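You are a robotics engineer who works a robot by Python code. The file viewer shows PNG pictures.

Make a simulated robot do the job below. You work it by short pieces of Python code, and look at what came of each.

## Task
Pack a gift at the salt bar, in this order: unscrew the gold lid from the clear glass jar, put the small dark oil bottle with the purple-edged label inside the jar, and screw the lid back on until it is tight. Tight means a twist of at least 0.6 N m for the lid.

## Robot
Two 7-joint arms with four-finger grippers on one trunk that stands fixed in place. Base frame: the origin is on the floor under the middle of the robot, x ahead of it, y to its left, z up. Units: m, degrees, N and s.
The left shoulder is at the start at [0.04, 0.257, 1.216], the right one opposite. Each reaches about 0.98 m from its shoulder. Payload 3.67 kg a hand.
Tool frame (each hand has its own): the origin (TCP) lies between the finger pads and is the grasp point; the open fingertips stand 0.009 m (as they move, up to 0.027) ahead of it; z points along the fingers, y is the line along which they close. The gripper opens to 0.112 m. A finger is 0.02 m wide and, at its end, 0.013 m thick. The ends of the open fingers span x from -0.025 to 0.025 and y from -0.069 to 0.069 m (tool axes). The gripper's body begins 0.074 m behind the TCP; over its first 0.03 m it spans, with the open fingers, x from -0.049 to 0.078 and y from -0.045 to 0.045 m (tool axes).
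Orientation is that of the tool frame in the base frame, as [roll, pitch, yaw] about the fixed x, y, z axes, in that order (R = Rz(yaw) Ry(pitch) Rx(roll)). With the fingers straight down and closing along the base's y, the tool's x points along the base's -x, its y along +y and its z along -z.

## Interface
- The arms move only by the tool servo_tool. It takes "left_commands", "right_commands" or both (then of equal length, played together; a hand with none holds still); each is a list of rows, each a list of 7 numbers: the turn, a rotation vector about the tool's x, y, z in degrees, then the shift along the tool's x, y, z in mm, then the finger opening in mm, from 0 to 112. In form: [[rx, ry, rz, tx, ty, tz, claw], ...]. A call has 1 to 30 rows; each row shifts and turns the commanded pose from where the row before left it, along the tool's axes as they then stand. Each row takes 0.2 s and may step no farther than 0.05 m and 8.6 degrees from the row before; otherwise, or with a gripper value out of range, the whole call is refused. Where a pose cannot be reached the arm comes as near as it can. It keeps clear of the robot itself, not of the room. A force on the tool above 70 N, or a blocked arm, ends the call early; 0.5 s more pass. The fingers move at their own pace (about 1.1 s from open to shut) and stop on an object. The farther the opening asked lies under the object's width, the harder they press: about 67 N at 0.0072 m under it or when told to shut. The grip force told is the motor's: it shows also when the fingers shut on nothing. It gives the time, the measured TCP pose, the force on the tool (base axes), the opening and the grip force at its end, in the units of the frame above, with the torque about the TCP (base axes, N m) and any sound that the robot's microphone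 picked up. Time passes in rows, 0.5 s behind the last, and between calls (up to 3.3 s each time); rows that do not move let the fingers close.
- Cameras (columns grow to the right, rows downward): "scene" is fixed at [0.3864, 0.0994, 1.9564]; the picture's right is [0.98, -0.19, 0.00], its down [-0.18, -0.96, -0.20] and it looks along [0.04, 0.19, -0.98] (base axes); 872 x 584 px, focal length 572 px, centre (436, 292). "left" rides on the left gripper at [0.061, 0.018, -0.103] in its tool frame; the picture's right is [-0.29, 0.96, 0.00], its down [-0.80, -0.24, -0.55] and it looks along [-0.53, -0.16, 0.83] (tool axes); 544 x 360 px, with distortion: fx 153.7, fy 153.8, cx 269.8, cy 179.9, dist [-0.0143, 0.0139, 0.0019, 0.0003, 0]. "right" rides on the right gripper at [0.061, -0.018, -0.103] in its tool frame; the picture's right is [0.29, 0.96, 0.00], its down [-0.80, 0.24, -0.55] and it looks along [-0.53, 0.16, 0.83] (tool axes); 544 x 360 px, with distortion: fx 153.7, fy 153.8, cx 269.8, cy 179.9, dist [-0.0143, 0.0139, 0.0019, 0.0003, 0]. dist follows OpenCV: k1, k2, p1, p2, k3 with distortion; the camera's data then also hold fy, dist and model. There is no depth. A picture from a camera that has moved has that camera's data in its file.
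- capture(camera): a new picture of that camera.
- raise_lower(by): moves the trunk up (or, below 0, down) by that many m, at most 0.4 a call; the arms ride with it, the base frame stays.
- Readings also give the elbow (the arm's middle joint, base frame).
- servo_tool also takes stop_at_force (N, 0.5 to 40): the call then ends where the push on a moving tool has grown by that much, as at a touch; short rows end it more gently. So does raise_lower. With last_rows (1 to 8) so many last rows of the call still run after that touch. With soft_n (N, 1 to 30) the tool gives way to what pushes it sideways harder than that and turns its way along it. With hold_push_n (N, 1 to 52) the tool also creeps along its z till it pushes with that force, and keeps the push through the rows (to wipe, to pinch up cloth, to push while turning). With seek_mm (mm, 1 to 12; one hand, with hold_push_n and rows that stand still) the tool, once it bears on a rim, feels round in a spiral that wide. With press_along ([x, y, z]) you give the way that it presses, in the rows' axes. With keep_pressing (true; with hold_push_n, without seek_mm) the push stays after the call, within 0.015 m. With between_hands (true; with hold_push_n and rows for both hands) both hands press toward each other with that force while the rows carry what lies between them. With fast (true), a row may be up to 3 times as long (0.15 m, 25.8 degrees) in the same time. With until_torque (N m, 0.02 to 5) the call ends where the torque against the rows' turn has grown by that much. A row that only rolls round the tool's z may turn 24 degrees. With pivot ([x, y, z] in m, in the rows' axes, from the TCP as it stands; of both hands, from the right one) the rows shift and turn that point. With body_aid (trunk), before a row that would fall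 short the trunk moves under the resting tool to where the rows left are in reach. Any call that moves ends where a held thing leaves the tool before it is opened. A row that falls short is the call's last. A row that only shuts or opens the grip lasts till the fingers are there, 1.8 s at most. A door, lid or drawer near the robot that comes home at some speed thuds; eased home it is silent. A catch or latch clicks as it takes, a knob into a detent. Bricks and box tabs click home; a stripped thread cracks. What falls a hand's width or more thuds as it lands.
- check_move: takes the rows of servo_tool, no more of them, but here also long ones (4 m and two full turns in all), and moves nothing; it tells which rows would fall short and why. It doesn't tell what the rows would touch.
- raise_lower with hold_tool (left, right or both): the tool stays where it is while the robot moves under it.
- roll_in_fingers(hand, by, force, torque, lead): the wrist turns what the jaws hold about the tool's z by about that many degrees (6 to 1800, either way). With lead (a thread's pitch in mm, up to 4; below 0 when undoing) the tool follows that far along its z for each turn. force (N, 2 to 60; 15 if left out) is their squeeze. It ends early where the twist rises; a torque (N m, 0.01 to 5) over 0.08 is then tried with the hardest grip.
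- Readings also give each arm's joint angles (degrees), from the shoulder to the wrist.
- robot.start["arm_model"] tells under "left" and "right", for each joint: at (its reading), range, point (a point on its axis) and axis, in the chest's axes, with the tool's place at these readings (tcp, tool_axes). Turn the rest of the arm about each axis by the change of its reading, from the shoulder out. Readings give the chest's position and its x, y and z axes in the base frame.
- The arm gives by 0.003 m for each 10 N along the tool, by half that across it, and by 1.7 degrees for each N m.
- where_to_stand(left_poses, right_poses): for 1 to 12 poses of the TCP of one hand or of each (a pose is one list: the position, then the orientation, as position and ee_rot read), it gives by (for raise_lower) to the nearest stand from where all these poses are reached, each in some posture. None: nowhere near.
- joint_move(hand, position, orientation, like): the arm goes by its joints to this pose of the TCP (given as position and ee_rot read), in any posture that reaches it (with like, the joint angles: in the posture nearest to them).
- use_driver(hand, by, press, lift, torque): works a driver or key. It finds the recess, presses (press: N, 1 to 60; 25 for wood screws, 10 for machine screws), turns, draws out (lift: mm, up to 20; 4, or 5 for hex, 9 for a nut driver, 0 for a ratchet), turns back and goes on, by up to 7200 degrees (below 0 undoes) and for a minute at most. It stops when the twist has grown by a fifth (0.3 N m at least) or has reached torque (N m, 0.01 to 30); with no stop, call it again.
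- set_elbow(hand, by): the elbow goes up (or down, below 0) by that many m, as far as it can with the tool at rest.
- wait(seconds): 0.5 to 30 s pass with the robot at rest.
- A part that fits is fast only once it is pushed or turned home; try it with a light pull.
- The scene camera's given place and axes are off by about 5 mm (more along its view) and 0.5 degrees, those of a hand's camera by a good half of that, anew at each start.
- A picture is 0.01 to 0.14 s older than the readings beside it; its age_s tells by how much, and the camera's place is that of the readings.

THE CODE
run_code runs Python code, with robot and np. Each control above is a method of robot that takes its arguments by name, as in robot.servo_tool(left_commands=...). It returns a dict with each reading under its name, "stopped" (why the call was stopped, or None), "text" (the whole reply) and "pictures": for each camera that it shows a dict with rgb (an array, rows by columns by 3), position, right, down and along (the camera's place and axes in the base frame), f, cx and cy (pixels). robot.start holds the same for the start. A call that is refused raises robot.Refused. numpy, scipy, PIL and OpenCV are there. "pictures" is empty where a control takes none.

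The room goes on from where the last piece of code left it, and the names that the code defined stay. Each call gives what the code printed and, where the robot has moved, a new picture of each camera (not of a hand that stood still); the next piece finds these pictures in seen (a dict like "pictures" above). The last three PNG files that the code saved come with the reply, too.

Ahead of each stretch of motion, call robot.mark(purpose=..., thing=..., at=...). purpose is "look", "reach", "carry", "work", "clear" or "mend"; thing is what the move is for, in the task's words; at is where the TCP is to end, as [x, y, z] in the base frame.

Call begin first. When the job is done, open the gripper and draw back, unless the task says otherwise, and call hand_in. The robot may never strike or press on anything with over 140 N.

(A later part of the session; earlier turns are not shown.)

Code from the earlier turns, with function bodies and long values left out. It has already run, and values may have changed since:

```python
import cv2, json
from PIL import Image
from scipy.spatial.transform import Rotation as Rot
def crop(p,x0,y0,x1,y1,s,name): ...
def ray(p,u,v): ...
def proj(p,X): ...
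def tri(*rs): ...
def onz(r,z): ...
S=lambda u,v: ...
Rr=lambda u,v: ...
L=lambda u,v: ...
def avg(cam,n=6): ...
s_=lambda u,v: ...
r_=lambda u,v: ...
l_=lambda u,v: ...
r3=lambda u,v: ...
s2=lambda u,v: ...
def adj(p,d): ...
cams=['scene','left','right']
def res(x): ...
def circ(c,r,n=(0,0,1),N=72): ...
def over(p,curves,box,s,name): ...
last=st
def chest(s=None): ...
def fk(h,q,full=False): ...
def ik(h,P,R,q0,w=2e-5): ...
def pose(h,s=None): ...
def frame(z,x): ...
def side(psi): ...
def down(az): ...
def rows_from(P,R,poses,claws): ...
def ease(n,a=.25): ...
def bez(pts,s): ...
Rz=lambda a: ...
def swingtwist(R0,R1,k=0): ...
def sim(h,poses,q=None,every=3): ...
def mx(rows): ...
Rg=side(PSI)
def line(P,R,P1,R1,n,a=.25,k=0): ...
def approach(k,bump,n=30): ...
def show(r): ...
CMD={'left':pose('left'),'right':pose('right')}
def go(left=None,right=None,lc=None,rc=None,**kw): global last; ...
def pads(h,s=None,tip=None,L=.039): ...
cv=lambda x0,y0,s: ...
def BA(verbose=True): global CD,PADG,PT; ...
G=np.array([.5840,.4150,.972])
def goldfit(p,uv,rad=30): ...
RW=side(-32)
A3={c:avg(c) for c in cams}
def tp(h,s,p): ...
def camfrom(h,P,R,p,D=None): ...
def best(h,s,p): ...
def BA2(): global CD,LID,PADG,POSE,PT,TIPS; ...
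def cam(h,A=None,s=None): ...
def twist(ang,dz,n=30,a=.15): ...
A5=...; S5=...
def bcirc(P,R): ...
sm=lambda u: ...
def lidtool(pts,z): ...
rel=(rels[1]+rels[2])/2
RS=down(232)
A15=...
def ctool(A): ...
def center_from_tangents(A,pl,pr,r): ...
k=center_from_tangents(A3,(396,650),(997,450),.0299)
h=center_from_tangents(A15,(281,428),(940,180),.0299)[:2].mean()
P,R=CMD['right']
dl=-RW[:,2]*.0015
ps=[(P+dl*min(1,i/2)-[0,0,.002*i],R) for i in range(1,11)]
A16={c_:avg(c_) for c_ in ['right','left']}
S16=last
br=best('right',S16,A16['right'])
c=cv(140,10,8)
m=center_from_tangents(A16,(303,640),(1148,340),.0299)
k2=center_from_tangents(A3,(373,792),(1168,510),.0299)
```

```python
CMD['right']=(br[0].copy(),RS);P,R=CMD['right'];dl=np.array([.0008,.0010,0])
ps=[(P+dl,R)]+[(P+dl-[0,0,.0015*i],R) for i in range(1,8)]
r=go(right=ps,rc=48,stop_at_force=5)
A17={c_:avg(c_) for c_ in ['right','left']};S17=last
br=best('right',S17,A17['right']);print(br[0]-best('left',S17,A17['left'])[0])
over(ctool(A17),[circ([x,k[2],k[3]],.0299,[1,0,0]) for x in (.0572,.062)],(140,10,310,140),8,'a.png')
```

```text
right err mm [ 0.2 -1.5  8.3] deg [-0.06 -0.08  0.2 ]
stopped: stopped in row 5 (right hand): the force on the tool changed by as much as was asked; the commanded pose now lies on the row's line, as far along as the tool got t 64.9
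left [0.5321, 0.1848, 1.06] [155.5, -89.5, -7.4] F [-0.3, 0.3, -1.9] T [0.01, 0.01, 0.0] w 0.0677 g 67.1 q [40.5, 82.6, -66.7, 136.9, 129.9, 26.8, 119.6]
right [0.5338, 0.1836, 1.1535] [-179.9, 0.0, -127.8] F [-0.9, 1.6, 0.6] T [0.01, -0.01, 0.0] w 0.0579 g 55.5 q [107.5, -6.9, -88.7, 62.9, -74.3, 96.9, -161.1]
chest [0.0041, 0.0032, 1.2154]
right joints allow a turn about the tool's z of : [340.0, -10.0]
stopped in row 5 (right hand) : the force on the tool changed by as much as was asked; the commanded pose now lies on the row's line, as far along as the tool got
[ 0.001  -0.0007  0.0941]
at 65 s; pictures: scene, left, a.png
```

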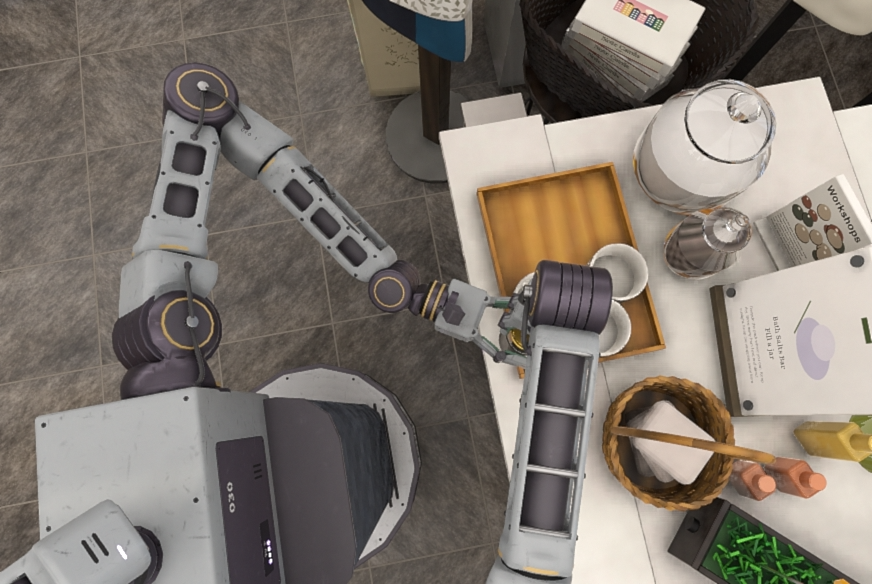

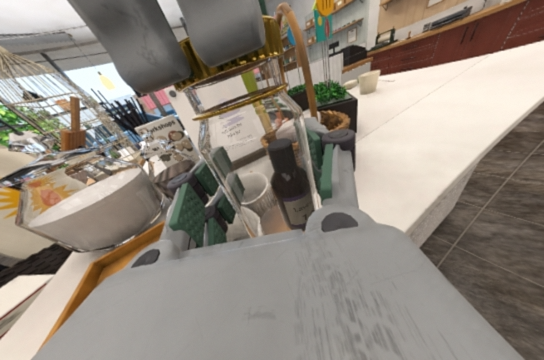

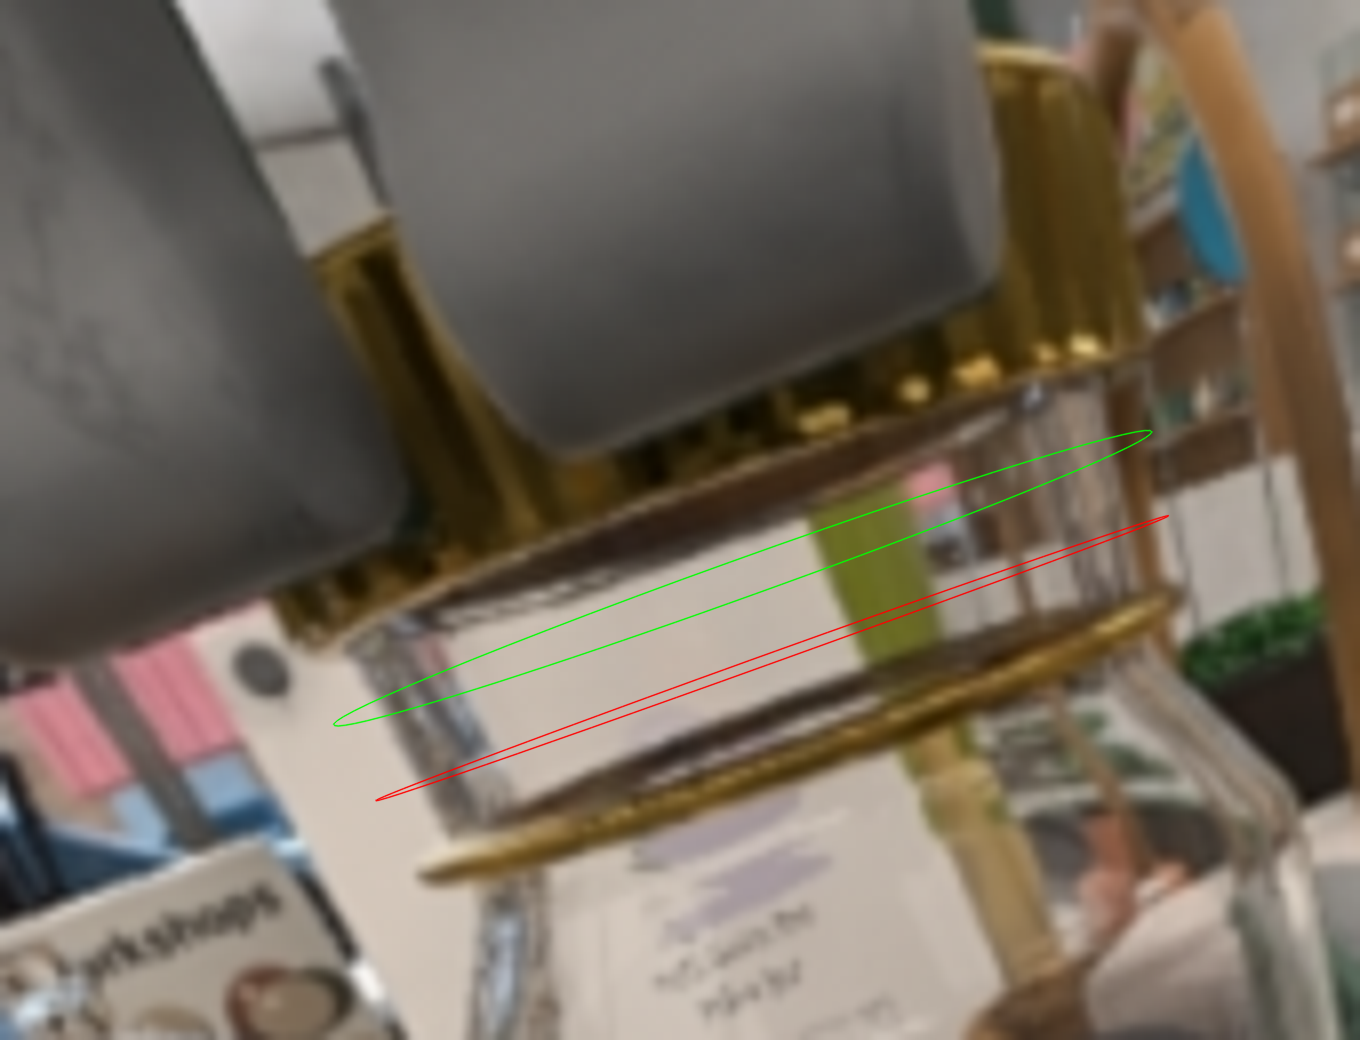

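```python
A17={c_:avg(c_,12) for c_ in ['right','left']}
def rectL(A,name=None,s=20):
    C=ctool(A);ys=np.arange(-.036,.036,.001/s);xs=np.arange(.082,.048,-.001/s)
    Y,X=np.meshgrid(ys,xs);Pp=np.stack([X.ravel(),Y.ravel()-.0006,(Y*.2).ravel()],1)
    uv=proj(C,Pp).astype(np.float32).reshape(*X.shape,2)
    return cv2.remap(C['rgb'],uv[...,0],uv[...,1],cv2.INTER_CUBIC)
im=np.vstack([rectL(A) for A in (A3,A5,A17)])
im=(255*(im/255.)**.75).astype(np.uint8)
for y in (-30.5,30.5): cv2.line(im,(int((y+36)*20),0),(int((y+36)*20),im.shape[0]),(255,0,0),1)
Image.fromarray(im).save('a.png')
def rectR(A,z,s=12):
    C=camfrom('right',np.zeros(3),np.eye(3),A['right']);ys=np.arange(-.045,.045,.001/s);xs=np.arange(.045,-.0,-.001/s)
    Y,X=np.meshgrid(ys,xs);uv=proj(C,np.stack([X.ravel(),Y.ravel(),X.ravel()*0+z],1)).astype(np.float32).reshape(*X.shape,2)
    im=cv2.remap(C['rgb'],uv[...,0],uv[...,1],cv2.INTER_CUBIC);cv2.circle(im,(45*s,45*s),34*s,(255,0,0),1,cv2.LINE_AA);return im
Image.fromarray(np.vstack([rectR(A5,.0877-.034),rectR(A17,.0941-.034)])).save('b.png')
for s,A in ((S5,A5),(S16,A16),(S17,A17)):
    l,r_=best('left',s,A['left']),best('right',s,A['right'])
    print(l[1].T@(r_[0]+r_[1][:,2]*.028-l[0]),np.degrees(l[1].T@-r_[1][:,2]))
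```

```text
[ 0.0597 -0.0007 -0.0002] [57.294   0.1272  0.4348]
[ 0.0658  0.0004 -0.0008] [57.2952 -0.0761 -0.2469]
[0.0661 0.0003 0.0007] [57.2922  0.2909 -0.5717]
at 65 s; pictures: b.png
```

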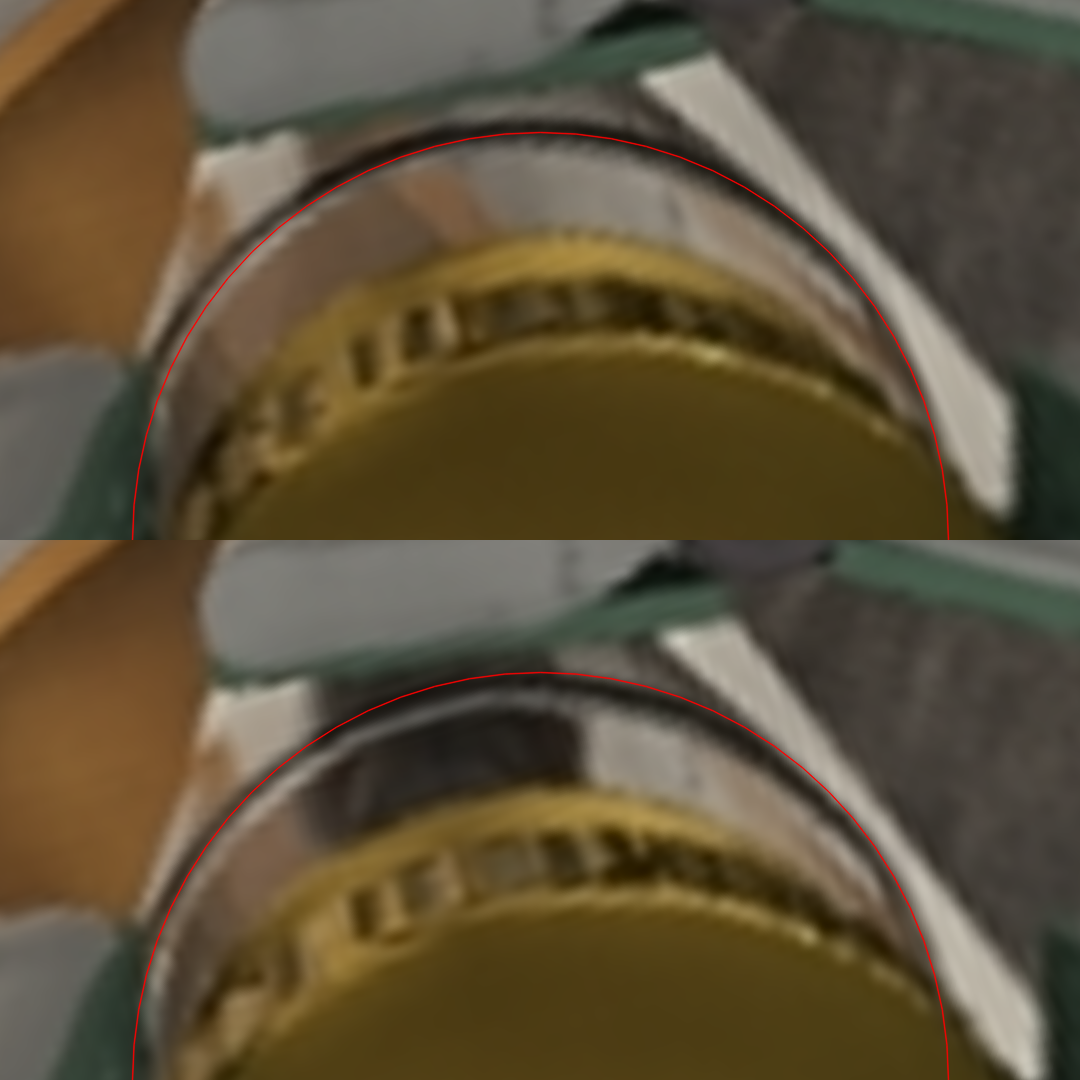

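```python
Image.fromarray(im).resize((im.shape[1]*6//10,im.shape[0]*6//10),Image.LANCZOS).save('a.png')
```

```text
at 65 s; pictures: a.png
```

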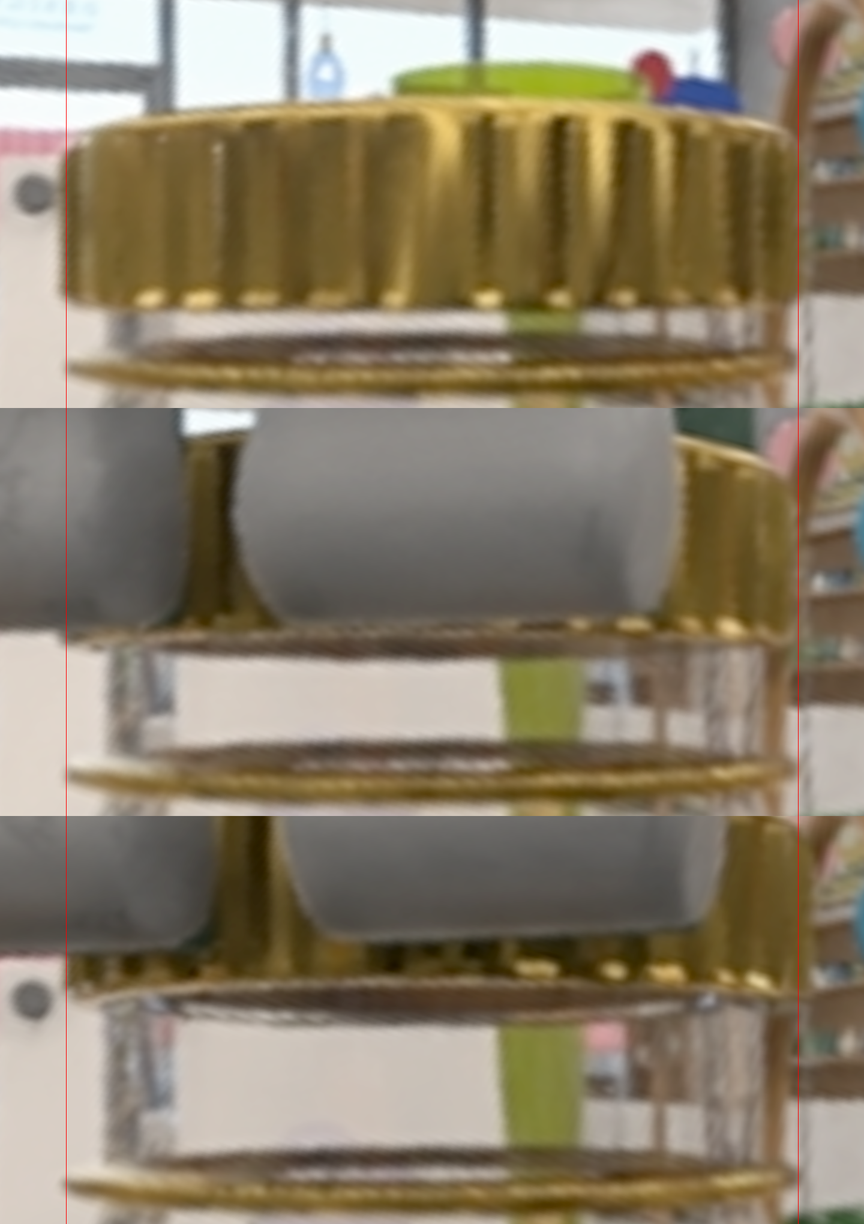

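```python
CMD['right']=(br[0].copy(),RS);P,R=CMD['right'];dl=np.array([-.0001,.0009,0])
robot.mark(purpose='work',thing='gold lid',at=[float(v) for v in P+dl-[0,0,.006]])
r=go(right=[(P+dl,R)],rc=48)
r=go(right=[CMD['right']]*4,rc=48,hold_push_n=8,seek_mm=2);print(r['text'][:400])
A18={c_:avg(c_) for c_ in ['right','left']};S18=last
def relp(s,A):
    l,r_=best('left',s,A['left']),best('right',s,A['right'])
    print('rel',l[1].T@(r_[0]+r_[1][:,2]*.028-l[0]),np.degrees(l[1].T@-r_[1][:,2])[1:])
relp(S18,A18)
def cmpL(*As):
    im=np.vstack([rectL(A,s=12) for A in As]);im=(255*(im/255.)**.75).astype(np.uint8)
    for y in (-30.5,30.5): cv2.line(im,(int((y+36)*12),0),(int((y+36)*12),im.shape[0]),(255,0,0),1)
    Image.fromarray(im).save('a.png')
cmpL(A3,A5,A18)
```

```text
right err mm [-0.7  1.9  0.6] deg [-0.14 -0.02  0.2 ]
stopped: None t 65.5
left [0.532, 0.1843, 1.0595] [151.6, -89.4, -3.5] F [-0.5, 0.0, -1.9] T [-0.01, -0.01, -0.03] w 0.0677 g 66.6 q [40.5, 82.6, -66.8, 136.9, 130.3, 26.8, 119.2]
right [0.5332, 0.1864, 1.1548] [-179.9, -0.1, -127.8] F [-0.2, 0.8, 0.3] T [-0.02, -0.03, -0.02] w 0.0579 g 55.7 q [107.6, -7.3, -88.7, 62.5, -74.3, 97.0, -161.2]
chest [0.0043, 0.0033, 1.2154]
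right joints allow a turn about the tool's z of : [340.0, -10.0]
right err mm [ 0.6  0.4 -7.6] deg [0.03 0.36 0.1 ]
stopped: stopped in row 4 (right hand): it sank and bears again, or is held from two sides; the commanded pose is now the measured one t 70.0
left [0.5336, 0.1847, 1.0588] [161.5, -89.4, -13.6] F [-0.1, -2.2, -2.3] T [0.07, 0.19, 0.01] w 0.0677 g 66.9 q [40.4, 82.5, -66.8, 136.8, 130.2, 26.8, 119.2]
right [0.5345, 0.1849, 1.1466] [179.7, -0.2, -127.9] F [-0.2, 1.8, 1.0] T [0.08, -0.14, 0.0] w 0.0579 g 56.0 q [106.7, -6.8, -88.9, 62.9, -74.5, 96.6, -161.2]
chest [0.0041, 0.0032, 1.2154]
left_mean force : [0.57, 0.54, -8.29]
right_mean force : [-0.53, -0.63, 6.21]
right joints allow a turn about the tool's z of : [350.0, -10.0]
the right tool went since the first touch : [0.0008, -0.0021, -0.0052]
stopped in row 4 (right hand) : it sank and bears again, or is held from two sides; the commanded pose is now the measured one
time_s: 70.0
left_position: [0.5336, 0.1847, 1.0588]
left_ee_rot: [161.5, -89.4, -13.6]
left_contact_force: [-0.1, -2.2, -2.3]
left_mean force: [0.57, 0.54, -8.29]
left_torque: [0.07, 0.19, 0.01]
left_width: 0.0677
left_grasp_force: 66.9
left_joint angles: [40.4, 82.5, -66.8, 136.8, 130.2, 26.8, 119.2]
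left_elbow: [0.0983, 0.5988, 1.1682]
right_position: [0.5345, 0.1849, 1.1466]
right_ee_rot: [179
rel [ 0.0594 -0.0014 -0.0008] [ 0.0577 -0.1644]
at 70 s; pictures: scene, right, left, a.png
```

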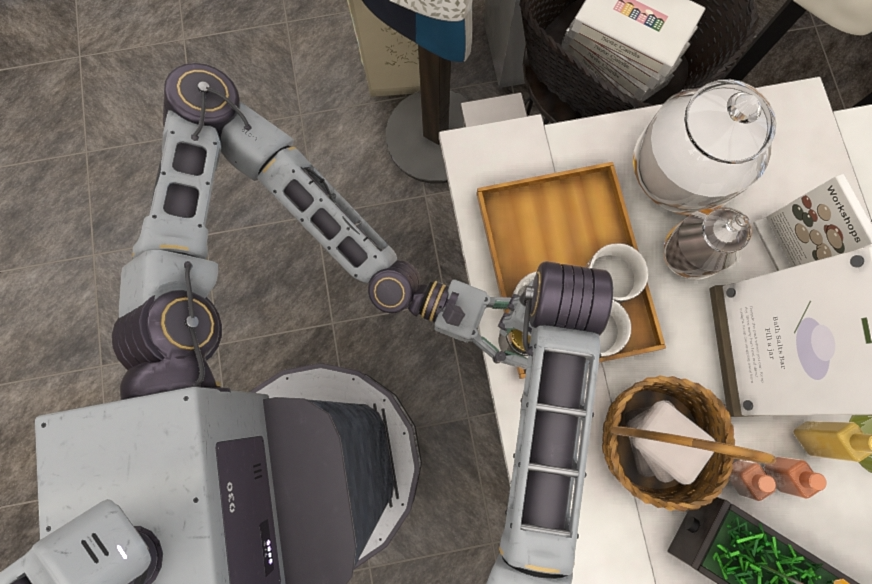

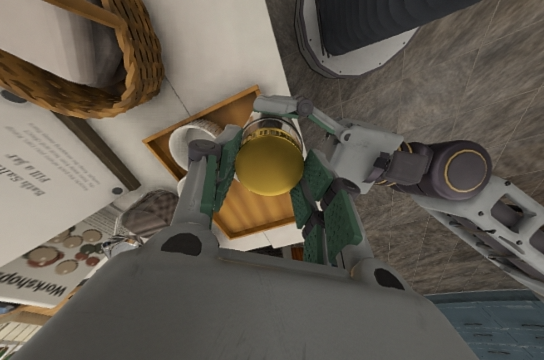

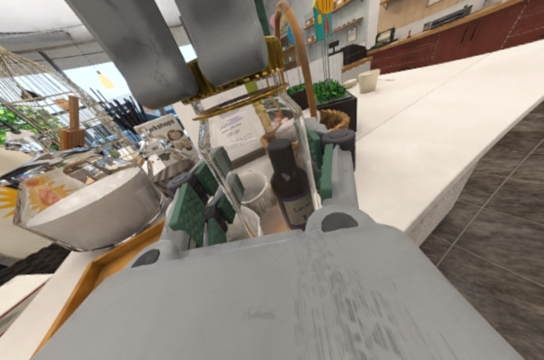

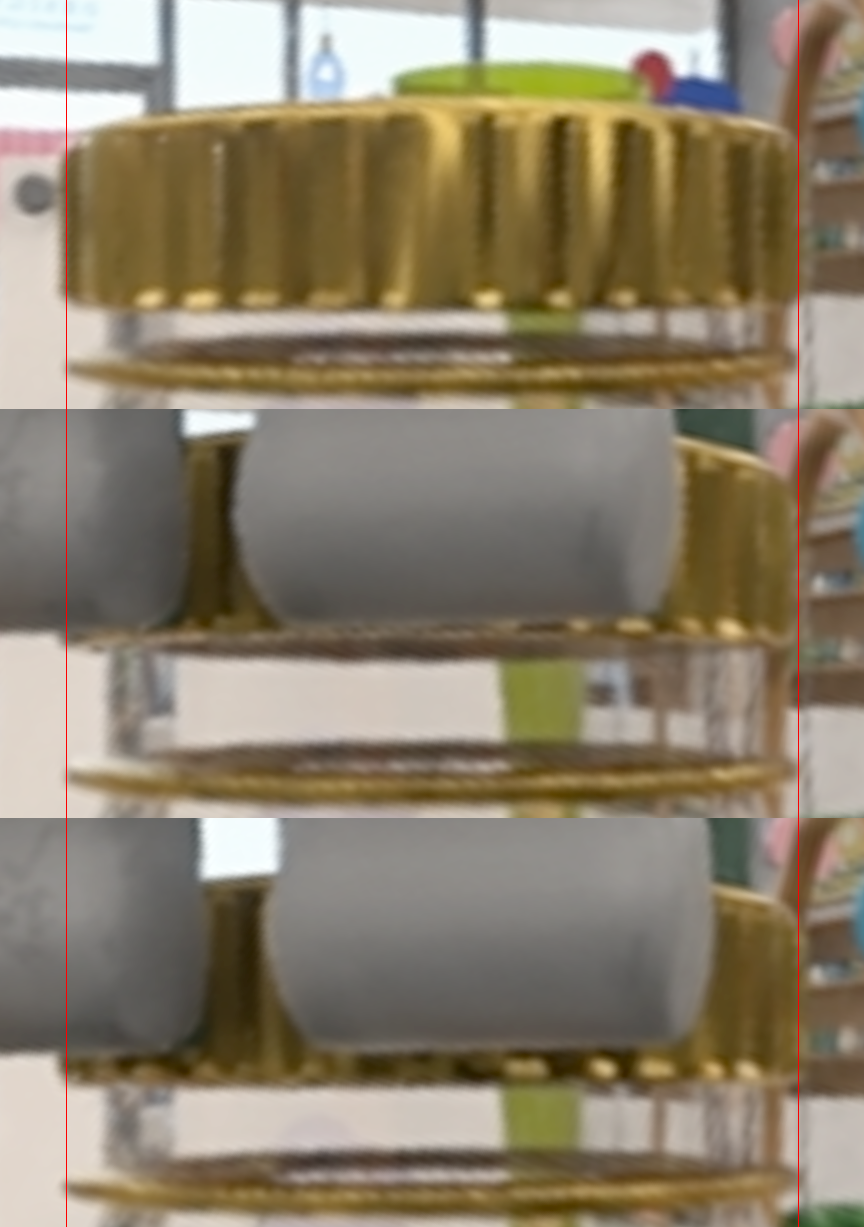

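```python
CMD['right']=best('right',S18,A18['right'])
ps=twist(230,0,n=24,a=.2)
robot.mark(purpose='work',thing='gold lid',at=[float(v) for v in CMD['right'][0]-[0,0,.003]])
r=go(right=ps,rc=48,hold_push_n=5,until_torque=.4)
A19={c_:avg(c_) for c_ in ['right','left']};S19=last
relp(S19,A19);cmpL(A3,A18,A19)
```

```text
right err mm [ 0.6 -1.6 -4.5] deg [-0.04  0.17  0.44]
stopped: None t 75.1
left [0.5332, 0.1835, 1.0568] [144.0, -89.3, 4.0] F [2.7, -0.8, -5.7] T [-0.06, 0.09, -0.03] w 0.0677 g 66.5 q [40.2, 82.4, -66.8, 136.6, 129.5, 26.7, 119.9]
right [0.5347, 0.1837, 1.1419] [-179.9, 0.6, 2.5] F [-2.4, -0.3, 4.7] T [0.07, 0.13, 0.07] w 0.0579 g 56.1 q [116.9, -7.8, -103.5, 63.3, -58.2, 87.8, 64.7]
chest [0.0041, 0.0033, 1.2154]
right joints allow a turn about the tool's z of : [110.0, -240.0]
rel [ 0.0571 -0.0005 -0.0002] [ 0.0804 -0.014 ]
at 75 s; pictures: scene, right, left, a.png
```

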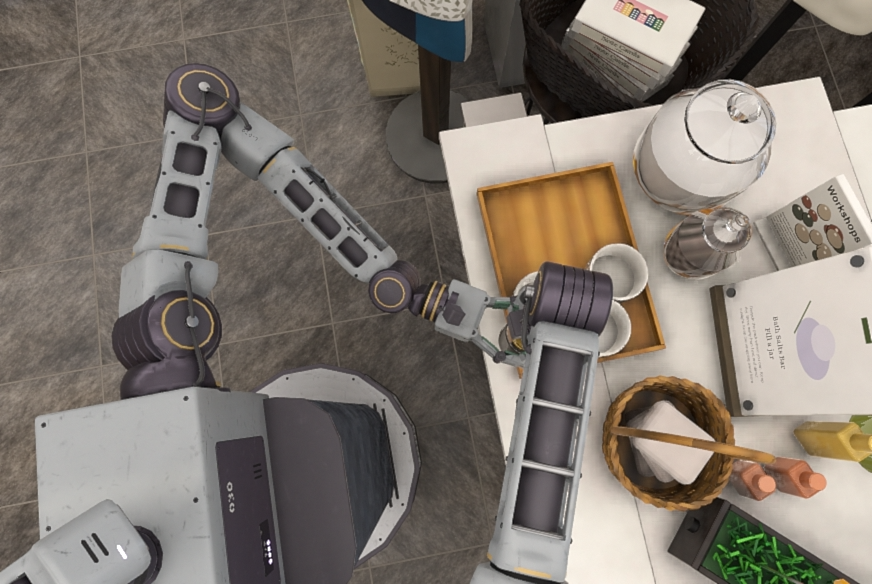

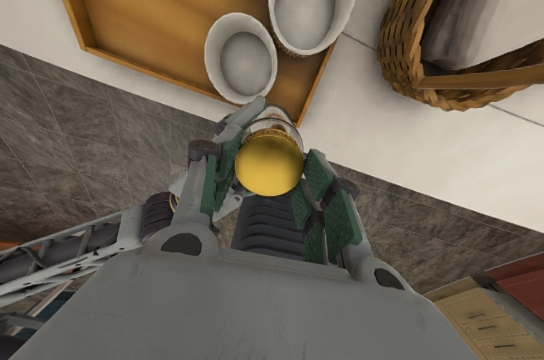

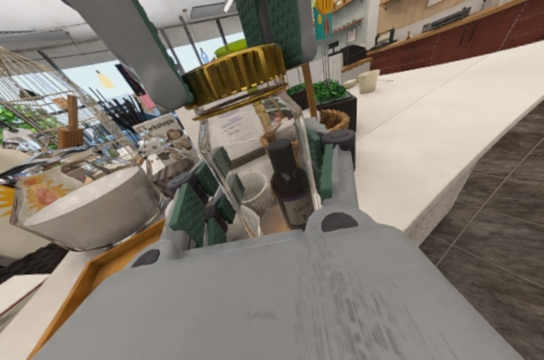

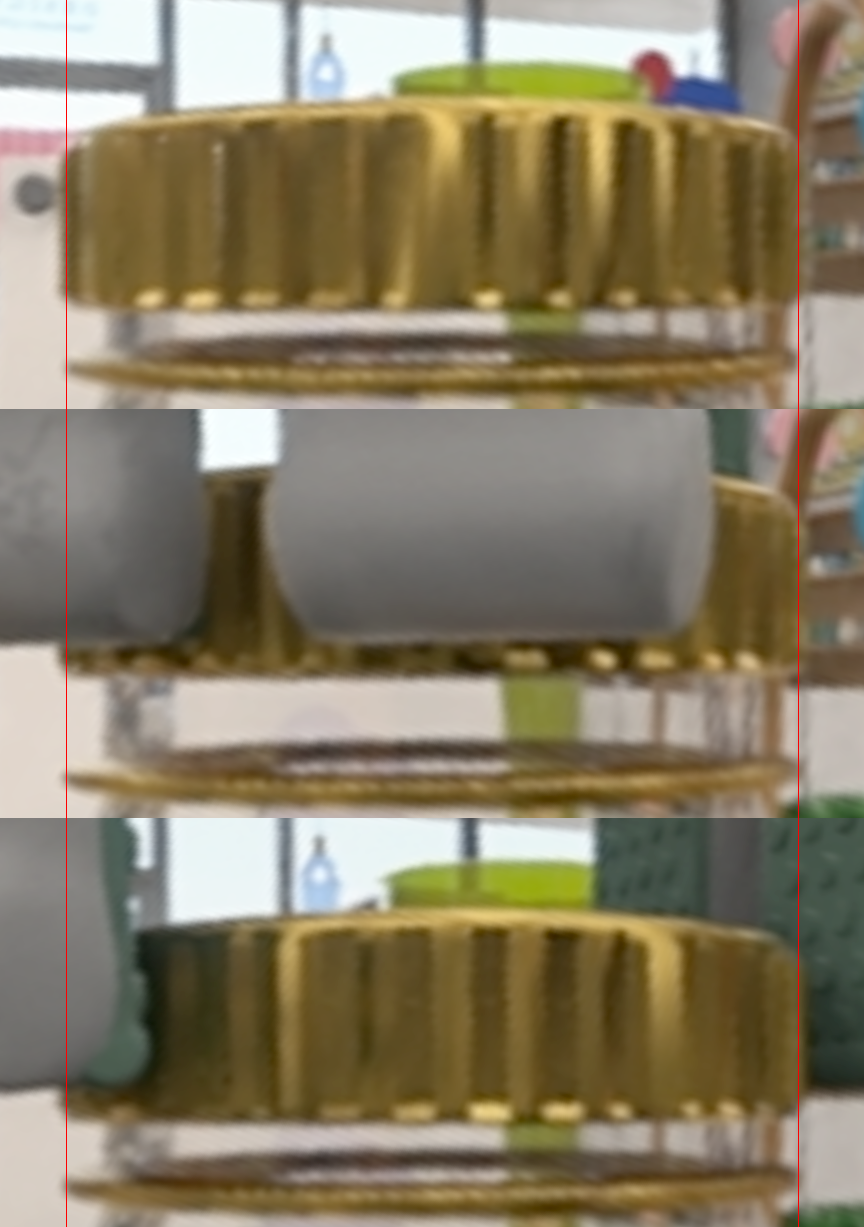

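```python
CMD['right']=best('right',S19,A19['right']);P,R=CMD['right']
ang=np.cumsum([3,4,4,4,4,3,3,3]+[2]*22)
r=go(right=[(P,R@Rz(a)) for a in ang],rc=48,hold_push_n=4,until_torque=.75);print(r['text'][:900])
A20={c_:avg(c_) for c_ in ['right','left']};S20=last
relp(S20,A20);cmpL(A3,A19,A20)
```

```text
right err mm [ 0.4 -0.7 -0.1] deg [ 0.55  0.07 40.86]
stopped: stopped in row 11 (right hand): the torque grew by the amount asked; the commanded pose is now the measured one t 78.7
left [0.533, 0.1834, 1.0576] [135.2, -88.9, 11.6] F [0.1, -2.0, -1.4] T [0.08, 0.02, 0.08] w 0.0677 g 66.3 q [40.1, 82.7, -66.4, 136.3, 127.8, 25.1, 122.2]
right [0.5349, 0.1835, 1.1422] [179.7, 0.7, -28.7] F [-0.1, 2.1, -0.8] T [0.11, -0.02, -0.08] w 0.0579 g 55.9 q [118.9, -8.5, -106.4, 62.9, -54.6, 86.5, 94.6]
chest [0.0042, 0.0032, 1.2154]
right joints allow a turn about the tool's z of : [80.0, -270.0]
stopped in row 11 (right hand) : the torque grew by the amount asked; the commanded pose is now the measured one
time_s: 78.7
left_position: [0.533, 0.1834, 1.0576]
left_ee_rot: [135.2, -88.9, 11.6]
left_contact_force: [0.1, -2.0, -1.4]
left_torque: [0.08, 0.02, 0.08]
left_width: 0.0677
left_grasp_force: 66.3
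left_joint angles: [40.1, 82.7, -66.4, 136.3, 127.8, 25.1, 122.2]
left_elbow: [0.0971, 0.5987, 1.1662]
right_position: [0.5349, 0.1835, 1.1422]
right_ee_rot: [179.7, 0.7, -28.7]
right_contact_force: [-0.1, 2.1, -0.8]
right_torque: [0.11, -0.02, -0.08]
right_width: 0.0579
right_grasp_force: 55.9
right_joint angles: [118.9, -8.5, -106.4, 62.9, -54.6, 86.5, 94.6]
right_elbow: [0.3465, -0.1743, 1.3742]
right joints allow a turn about the tool's z of: [80.0, -270.0]
trunk travel left (down, up): [-0.338, 0.176]
chest position: [0.0042, 0.0032, 1.2154]
chest axes: [[1.0, 0.0, -0.0043], [0.0, 1.0, -0.0024], [0.0043, 0.0024, 1.0]]
stopped in row 11 (right hand): the torque grew by the amount asked; th
rel [ 0.0565 -0.0009  0.0005] [ 0.3165 -0.0459]
at 79 s; pictures: scene, right, left, a.png
```

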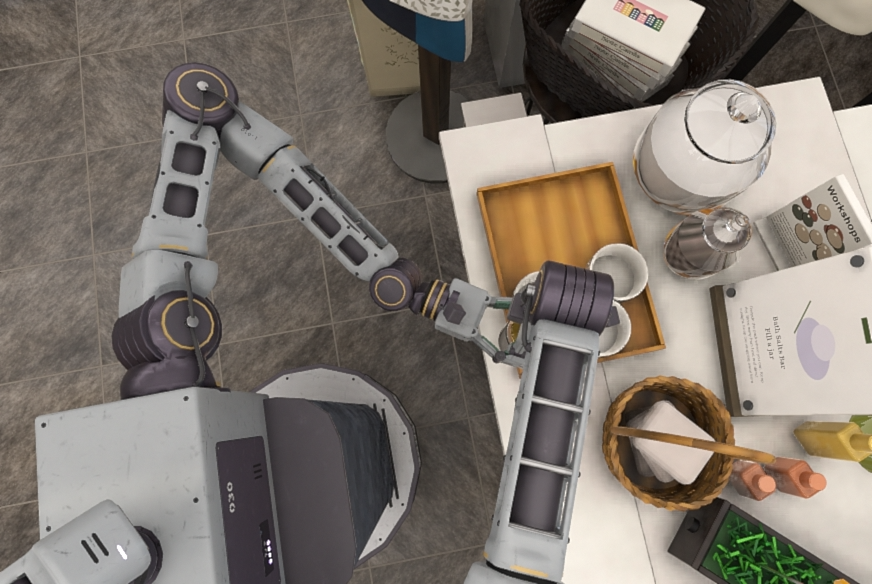

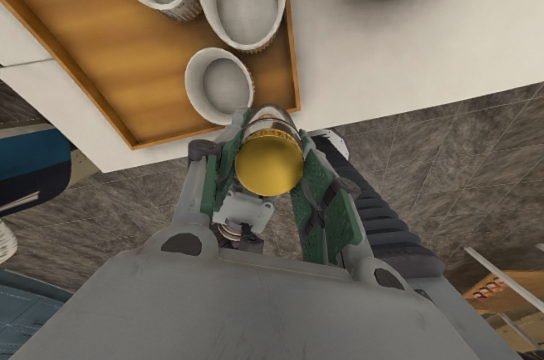

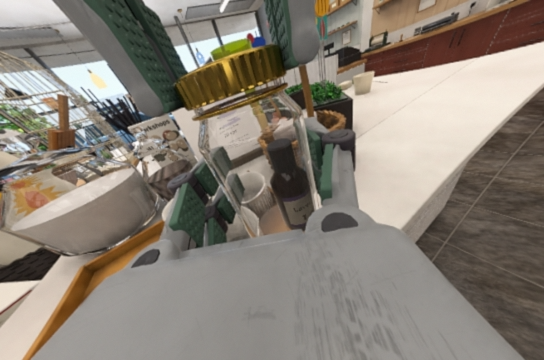

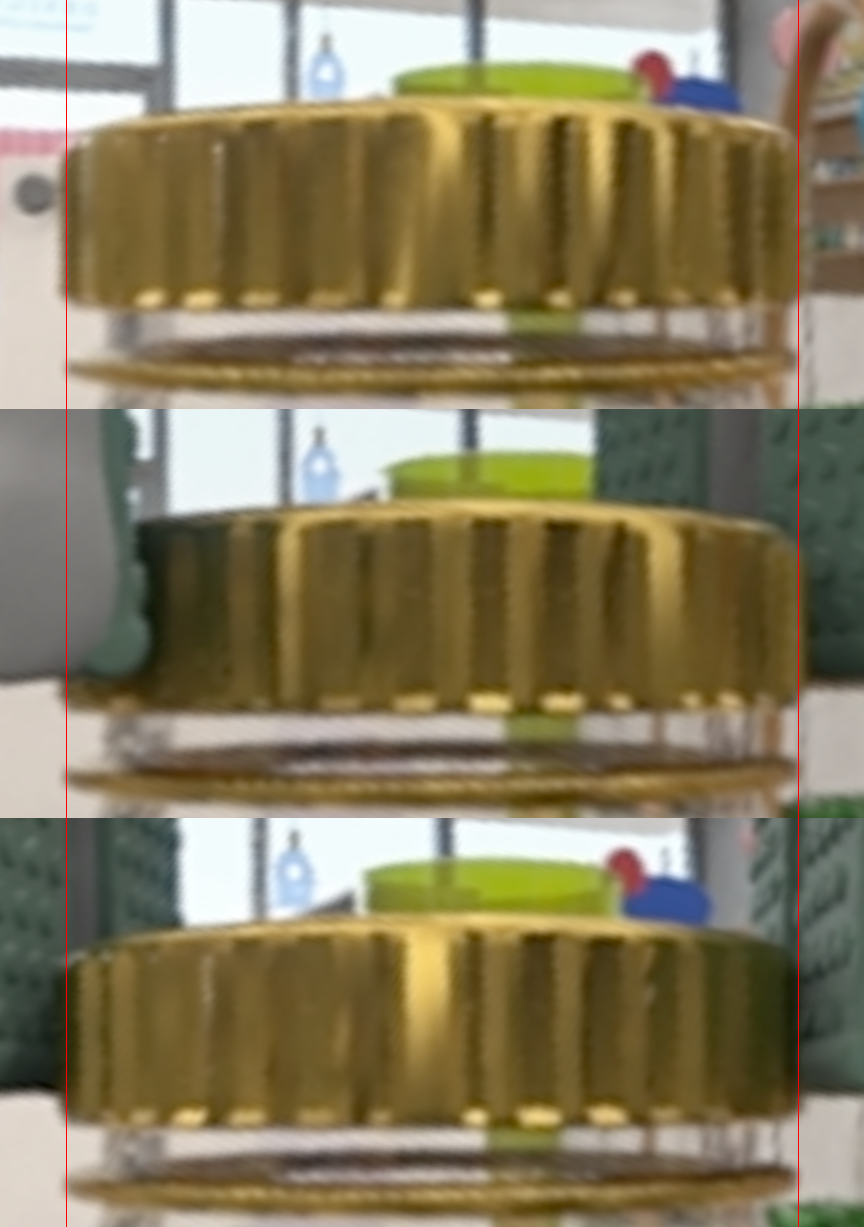

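```python
CMD['right']=best('right',S20,A20['right']);P,R=CMD['right']
r=go(right=[(P,R@Rz(a)) for a in [1.3,2.6,3.8,3.8,3.8]],rc=48);print(r['text'][:750])
A21={c_:avg(c_) for c_ in ['right','left']};S21=last
relp(S21,A21);cmpL(A3,A20,A21)
def yaw(s):
    a=pose('left',s)[1][:,2];b=pose('right',s)[1][:,0];return np.degrees(np.arctan2(a[1],a[0])),np.degrees(np.arctan2(b[1],b[0]))
print(yaw(S19),yaw(S20),yaw(S21))
```

```text
right err mm [-0.4 -1.2 -1.3] deg [-0.07  0.03  2.07]
stopped: None t 79.7
left [0.5324, 0.1824, 1.057] [130.6, -89.0, 14.5] F [-0.6, -0.4, -4.6] T [-0.03, -0.06, -0.82] w 0.0677 g 66.5 q [39.8, 82.9, -65.9, 135.7, 124.4, 23.3, 125.7]
right [0.5346, 0.1829, 1.141] [179.5, 0.7, -30.4] F [2.1, -0.1, 2.0] T [0.01, -0.08, 0.85] w 0.0579 g 55.3 q [119.1, -8.4, -106.6, 63.2, -54.5, 86.3, 96.4]
chest [0.0041, 0.0032, 1.2154]
left_mean force : [-1.49, 0.18, -4.34]
right_mean force : [1.17, 0.14, 2.13]
right joints allow a turn about the tool's z of : [80.0, -270.0]
time_s: 79.7
left_position: [0.5324, 0.1824, 1.057]
left_ee_rot: [130.6, -89.0, 14.5]
left_contact_force: [-0.6, -0.4, -4.6]
left_mean force: [-1.49, 0.18, -4.34]
left_torque: [-0.03, -0.06, -0.82]
left_width: 0.0677
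left_grasp_force: 66.5
left_joint angles: [39.8, 82.9, -65.9, 135.7, 124.4, 23.3, 125.7]
left_elbow: [0.0993, 0.604, 1.1679]
right_position: [0.5346, 0.1829, 1.141]
right_ee_rot: [179.5, 0.7, -30.4]
right_contact_force: [2.1, -0.1, 2.0]
right_mean force: [1.17, 0.14, 2.13]
right_torque: [0.01, -0.08, 0.85]
right_width: 0.0579
right_grasp_force: 55.3
right_joint angles: [119.1, -8.4, -106.6, 63.2, -54.5, 86.3, 96.4]
right_elbow: [0.3407, -0.1767, 1.3765]
right joints allow a turn about the tool's z of: [80.0, -270.0]
trunk trave
rel [ 0.0551 -0.0002  0.0002] [0.1941 0.0944]
(np.float64(-32.002033459812466), np.float64(2.4999999999999996)) (np.float64(-33.20527982005081), np.float64(-28.700000000000003)) (np.float64(-34.90431212843097), np.float64(-30.400000000000006))
at 80 s; pictures: scene, left, a.png
```

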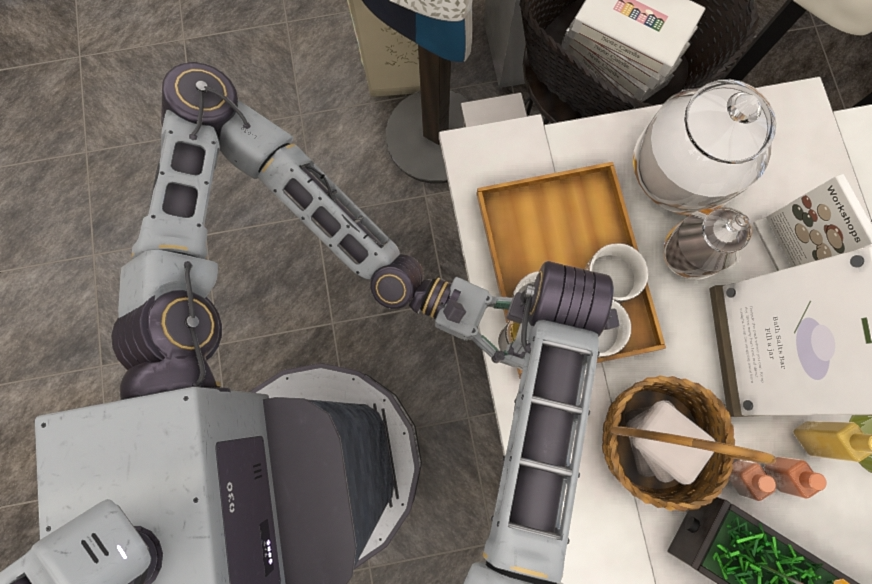

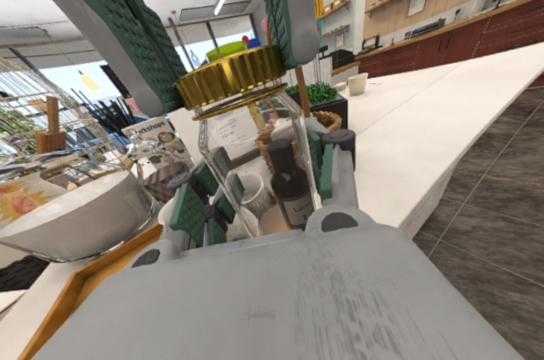

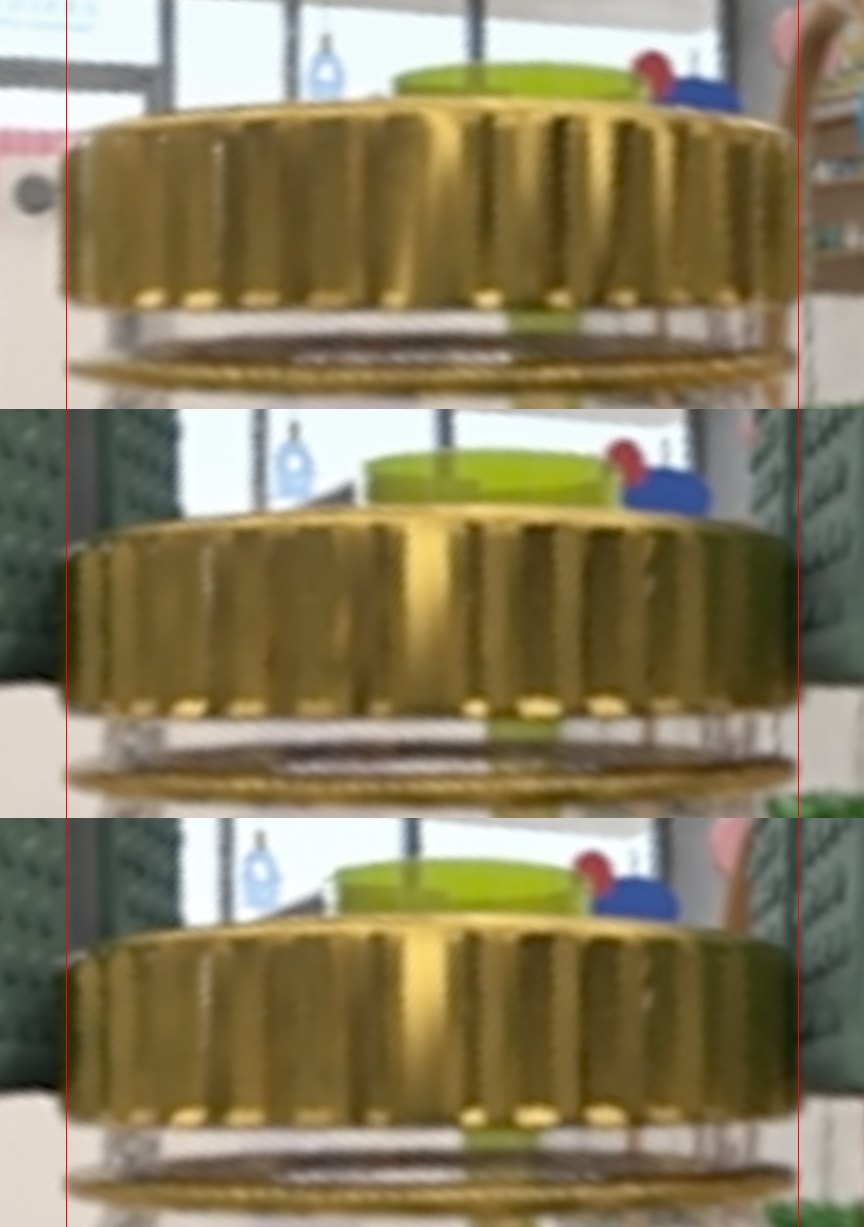

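```python
P,R=CMD['right'];end=np.array([.47,.05,1.23])
robot.mark(purpose='clear',thing='gold lid',at=[float(v) for v in end])
ps=[(P,R)]+[(bez([P,P+[0,0,.075],end],s),R) for s in ease(10,.4)]
print(np.array([p for p,_ in ps]).round(3))
r=go(right=ps,rc=[80,84,88,92,96,100,104,108,112,112,112])
A22={c_:avg(c_) for c_ in cams};S22=last
cmpL(A3,A22);bl=best('left',S22,A22['left']);print(bl[0],np.degrees(Rot.from_matrix(bl[1]@RW.T).as_rotvec()))
```

```text
[[0.535 0.184 1.142]
 [0.535 0.184 1.145]
 [0.535 0.183 1.154]
 [0.533 0.179 1.168]
 [0.528 0.169 1.185]
 [0.519 0.151 1.202]
 [0.506 0.125 1.215]
 [0.492 0.096 1.223]
 [0.48  0.071 1.227]
 [0.473 0.056 1.229]
 [0.47  0.05  1.23 ]]
right err mm [0.6 1.  1.4] deg [-0.15 -0.27  0.36]
stopped: None t 82.8
left [0.5319, 0.182, 1.0575] [128.7, -88.8, 18.0] F [-0.1, -1.1, -2.7] T [0.0, -0.02, 0.02] w 0.0677 g 66.8 q [40.0, 82.7, -66.3, 136.1, 127.1, 25.0, 123.0]
right [0.4706, 0.051, 1.2314] [179.6, 0.4, -32.1] F [-0.5, 0.7, -0.7] T [-0.03, -0.05, 0.01] w 0.1118 g 0.1 q [129.9, 15.4, -102.2, 90.2, -51.5, 90.3, 102.8]
chest [0.0045, 0.0026, 1.2165]
right joints allow a turn about the tool's z of : [100.0, -280.0]
[0.5322 0.183  1.058 ] [-0.3482  1.0252 -1.3145]
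at 83 s; pictures: scene, right, left, a.png
```

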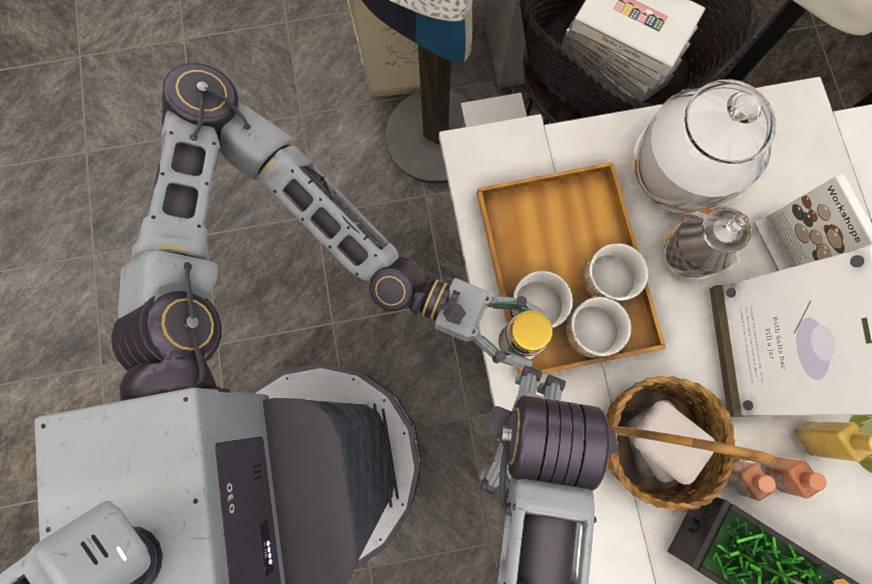

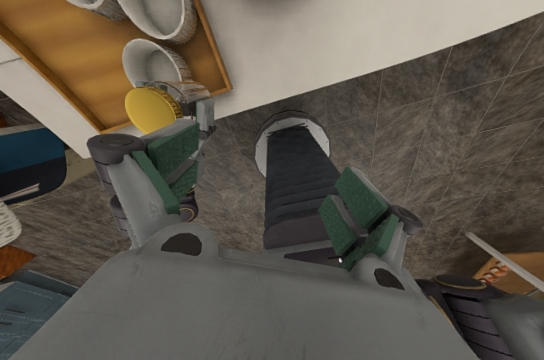

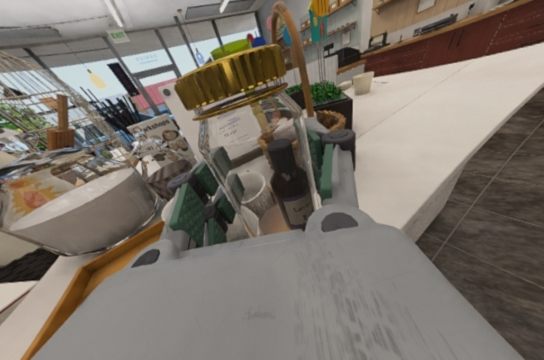

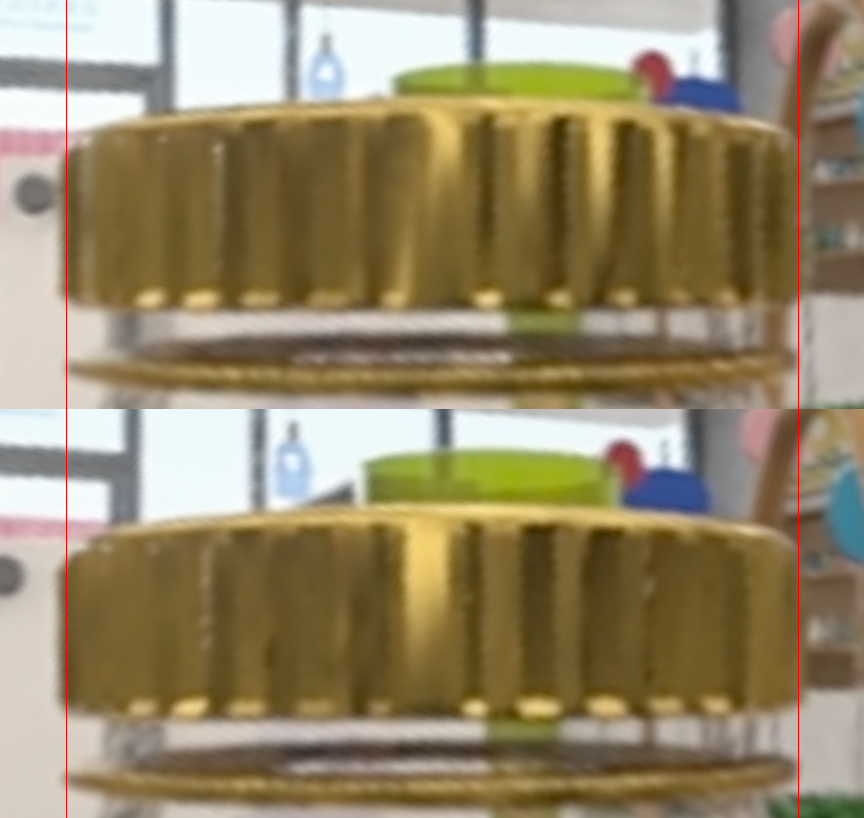

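```python
CMD['left']=bl;P,R=bl;up=G+[0,0,.009];f,_=swingtwist(R,Rg)
ps=[(bez([P,[.57,.36,1.065],G+[0,0,.11],up],s),f(1-(1-s)**2)) for s in ease(20,.35)]
assert all(p[2]>1.045 for p,_ in ps if p[1]<.36)
ck=robot.check_move(left_commands=rows_from(P,R,ps,55))['text'];print(ck)
if ck.startswith('every'):
    robot.mark(purpose='carry',thing='clear glass jar',at=[float(v) for v in G])
    r=go(left=ps,lc=55)
    if not r['stopped']:
        CMD['left']=pose('left');P=CMD['left'][0]
        r=go(left=[(P-[0,0,.002*i],Rg) for i in range(1,9)],lc=55,stop_at_force=3.5)
```

```text
every row is in reach
left err mm [-0.4  1.5 -0.9] deg [-0.02  0.2  -0.1 ]
stopped: None t 87.1
left [0.5836, 0.4165, 0.9801] [162.8, -89.8, 7.1] F [-0.2, -0.3, -1.7] T [0.0, 0.0, 0.0] w 0.0677 g 66.9 q [32.7, 90.9, -68.7, 118.3, 110.0, 38.2, 148.0]
right [0.4707, 0.0509, 1.2313] [179.5, 0.4, -32.1] F [-0.5, 0.5, -0.2] T [0.0, -0.02, -0.01] w 0.1118 g 0.1 q [129.9, 15.5, -102.2, 90.3, -51.5, 90.4, 102.8]
chest [0.0059, 0.0027, 1.2153]
left joints allow a turn about the tool's z of : [320.0, -20.0]
left err mm [0.4 0.1 9. ] deg [-0.14 -0.14  0.3 ]
stopped: stopped in row 7 (left hand): the force on the tool changed by as much as was asked; the commanded pose now lies on the row's line, as far along as the tool got t 88.9
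left [0.584, 0.4166, 0.9731] [35.0, -89.8, 135.3] F [-0.4, 0.1, 0.1] T [0.01, 0.01, 0.0] w 0.0677 g 67.6 q [32.1, 89.8, -69.0, 117.4, 109.7, 39.3, 147.8]
right [0.4707, 0.0509, 1.2311] [179.5, 0.4, -32.1] F [0.4, 0.4, -0.3] T [-0.03, -0.01, 0.0] w 0.1118 g 0.1 q [129.8, 15.5, -102.2, 90.2, -51.5, 90.4, 102.8]
chest [0.0058, 0.0025, 1.2153]
left joints allow a turn about the tool's z of : [320.0, -20.0]
stopped in row 7 (left hand) : the force on the tool changed by as much as was asked; the commanded pose now lies on the row's line, as far along as the tool got
at 89 s; pictures: scene, left
```

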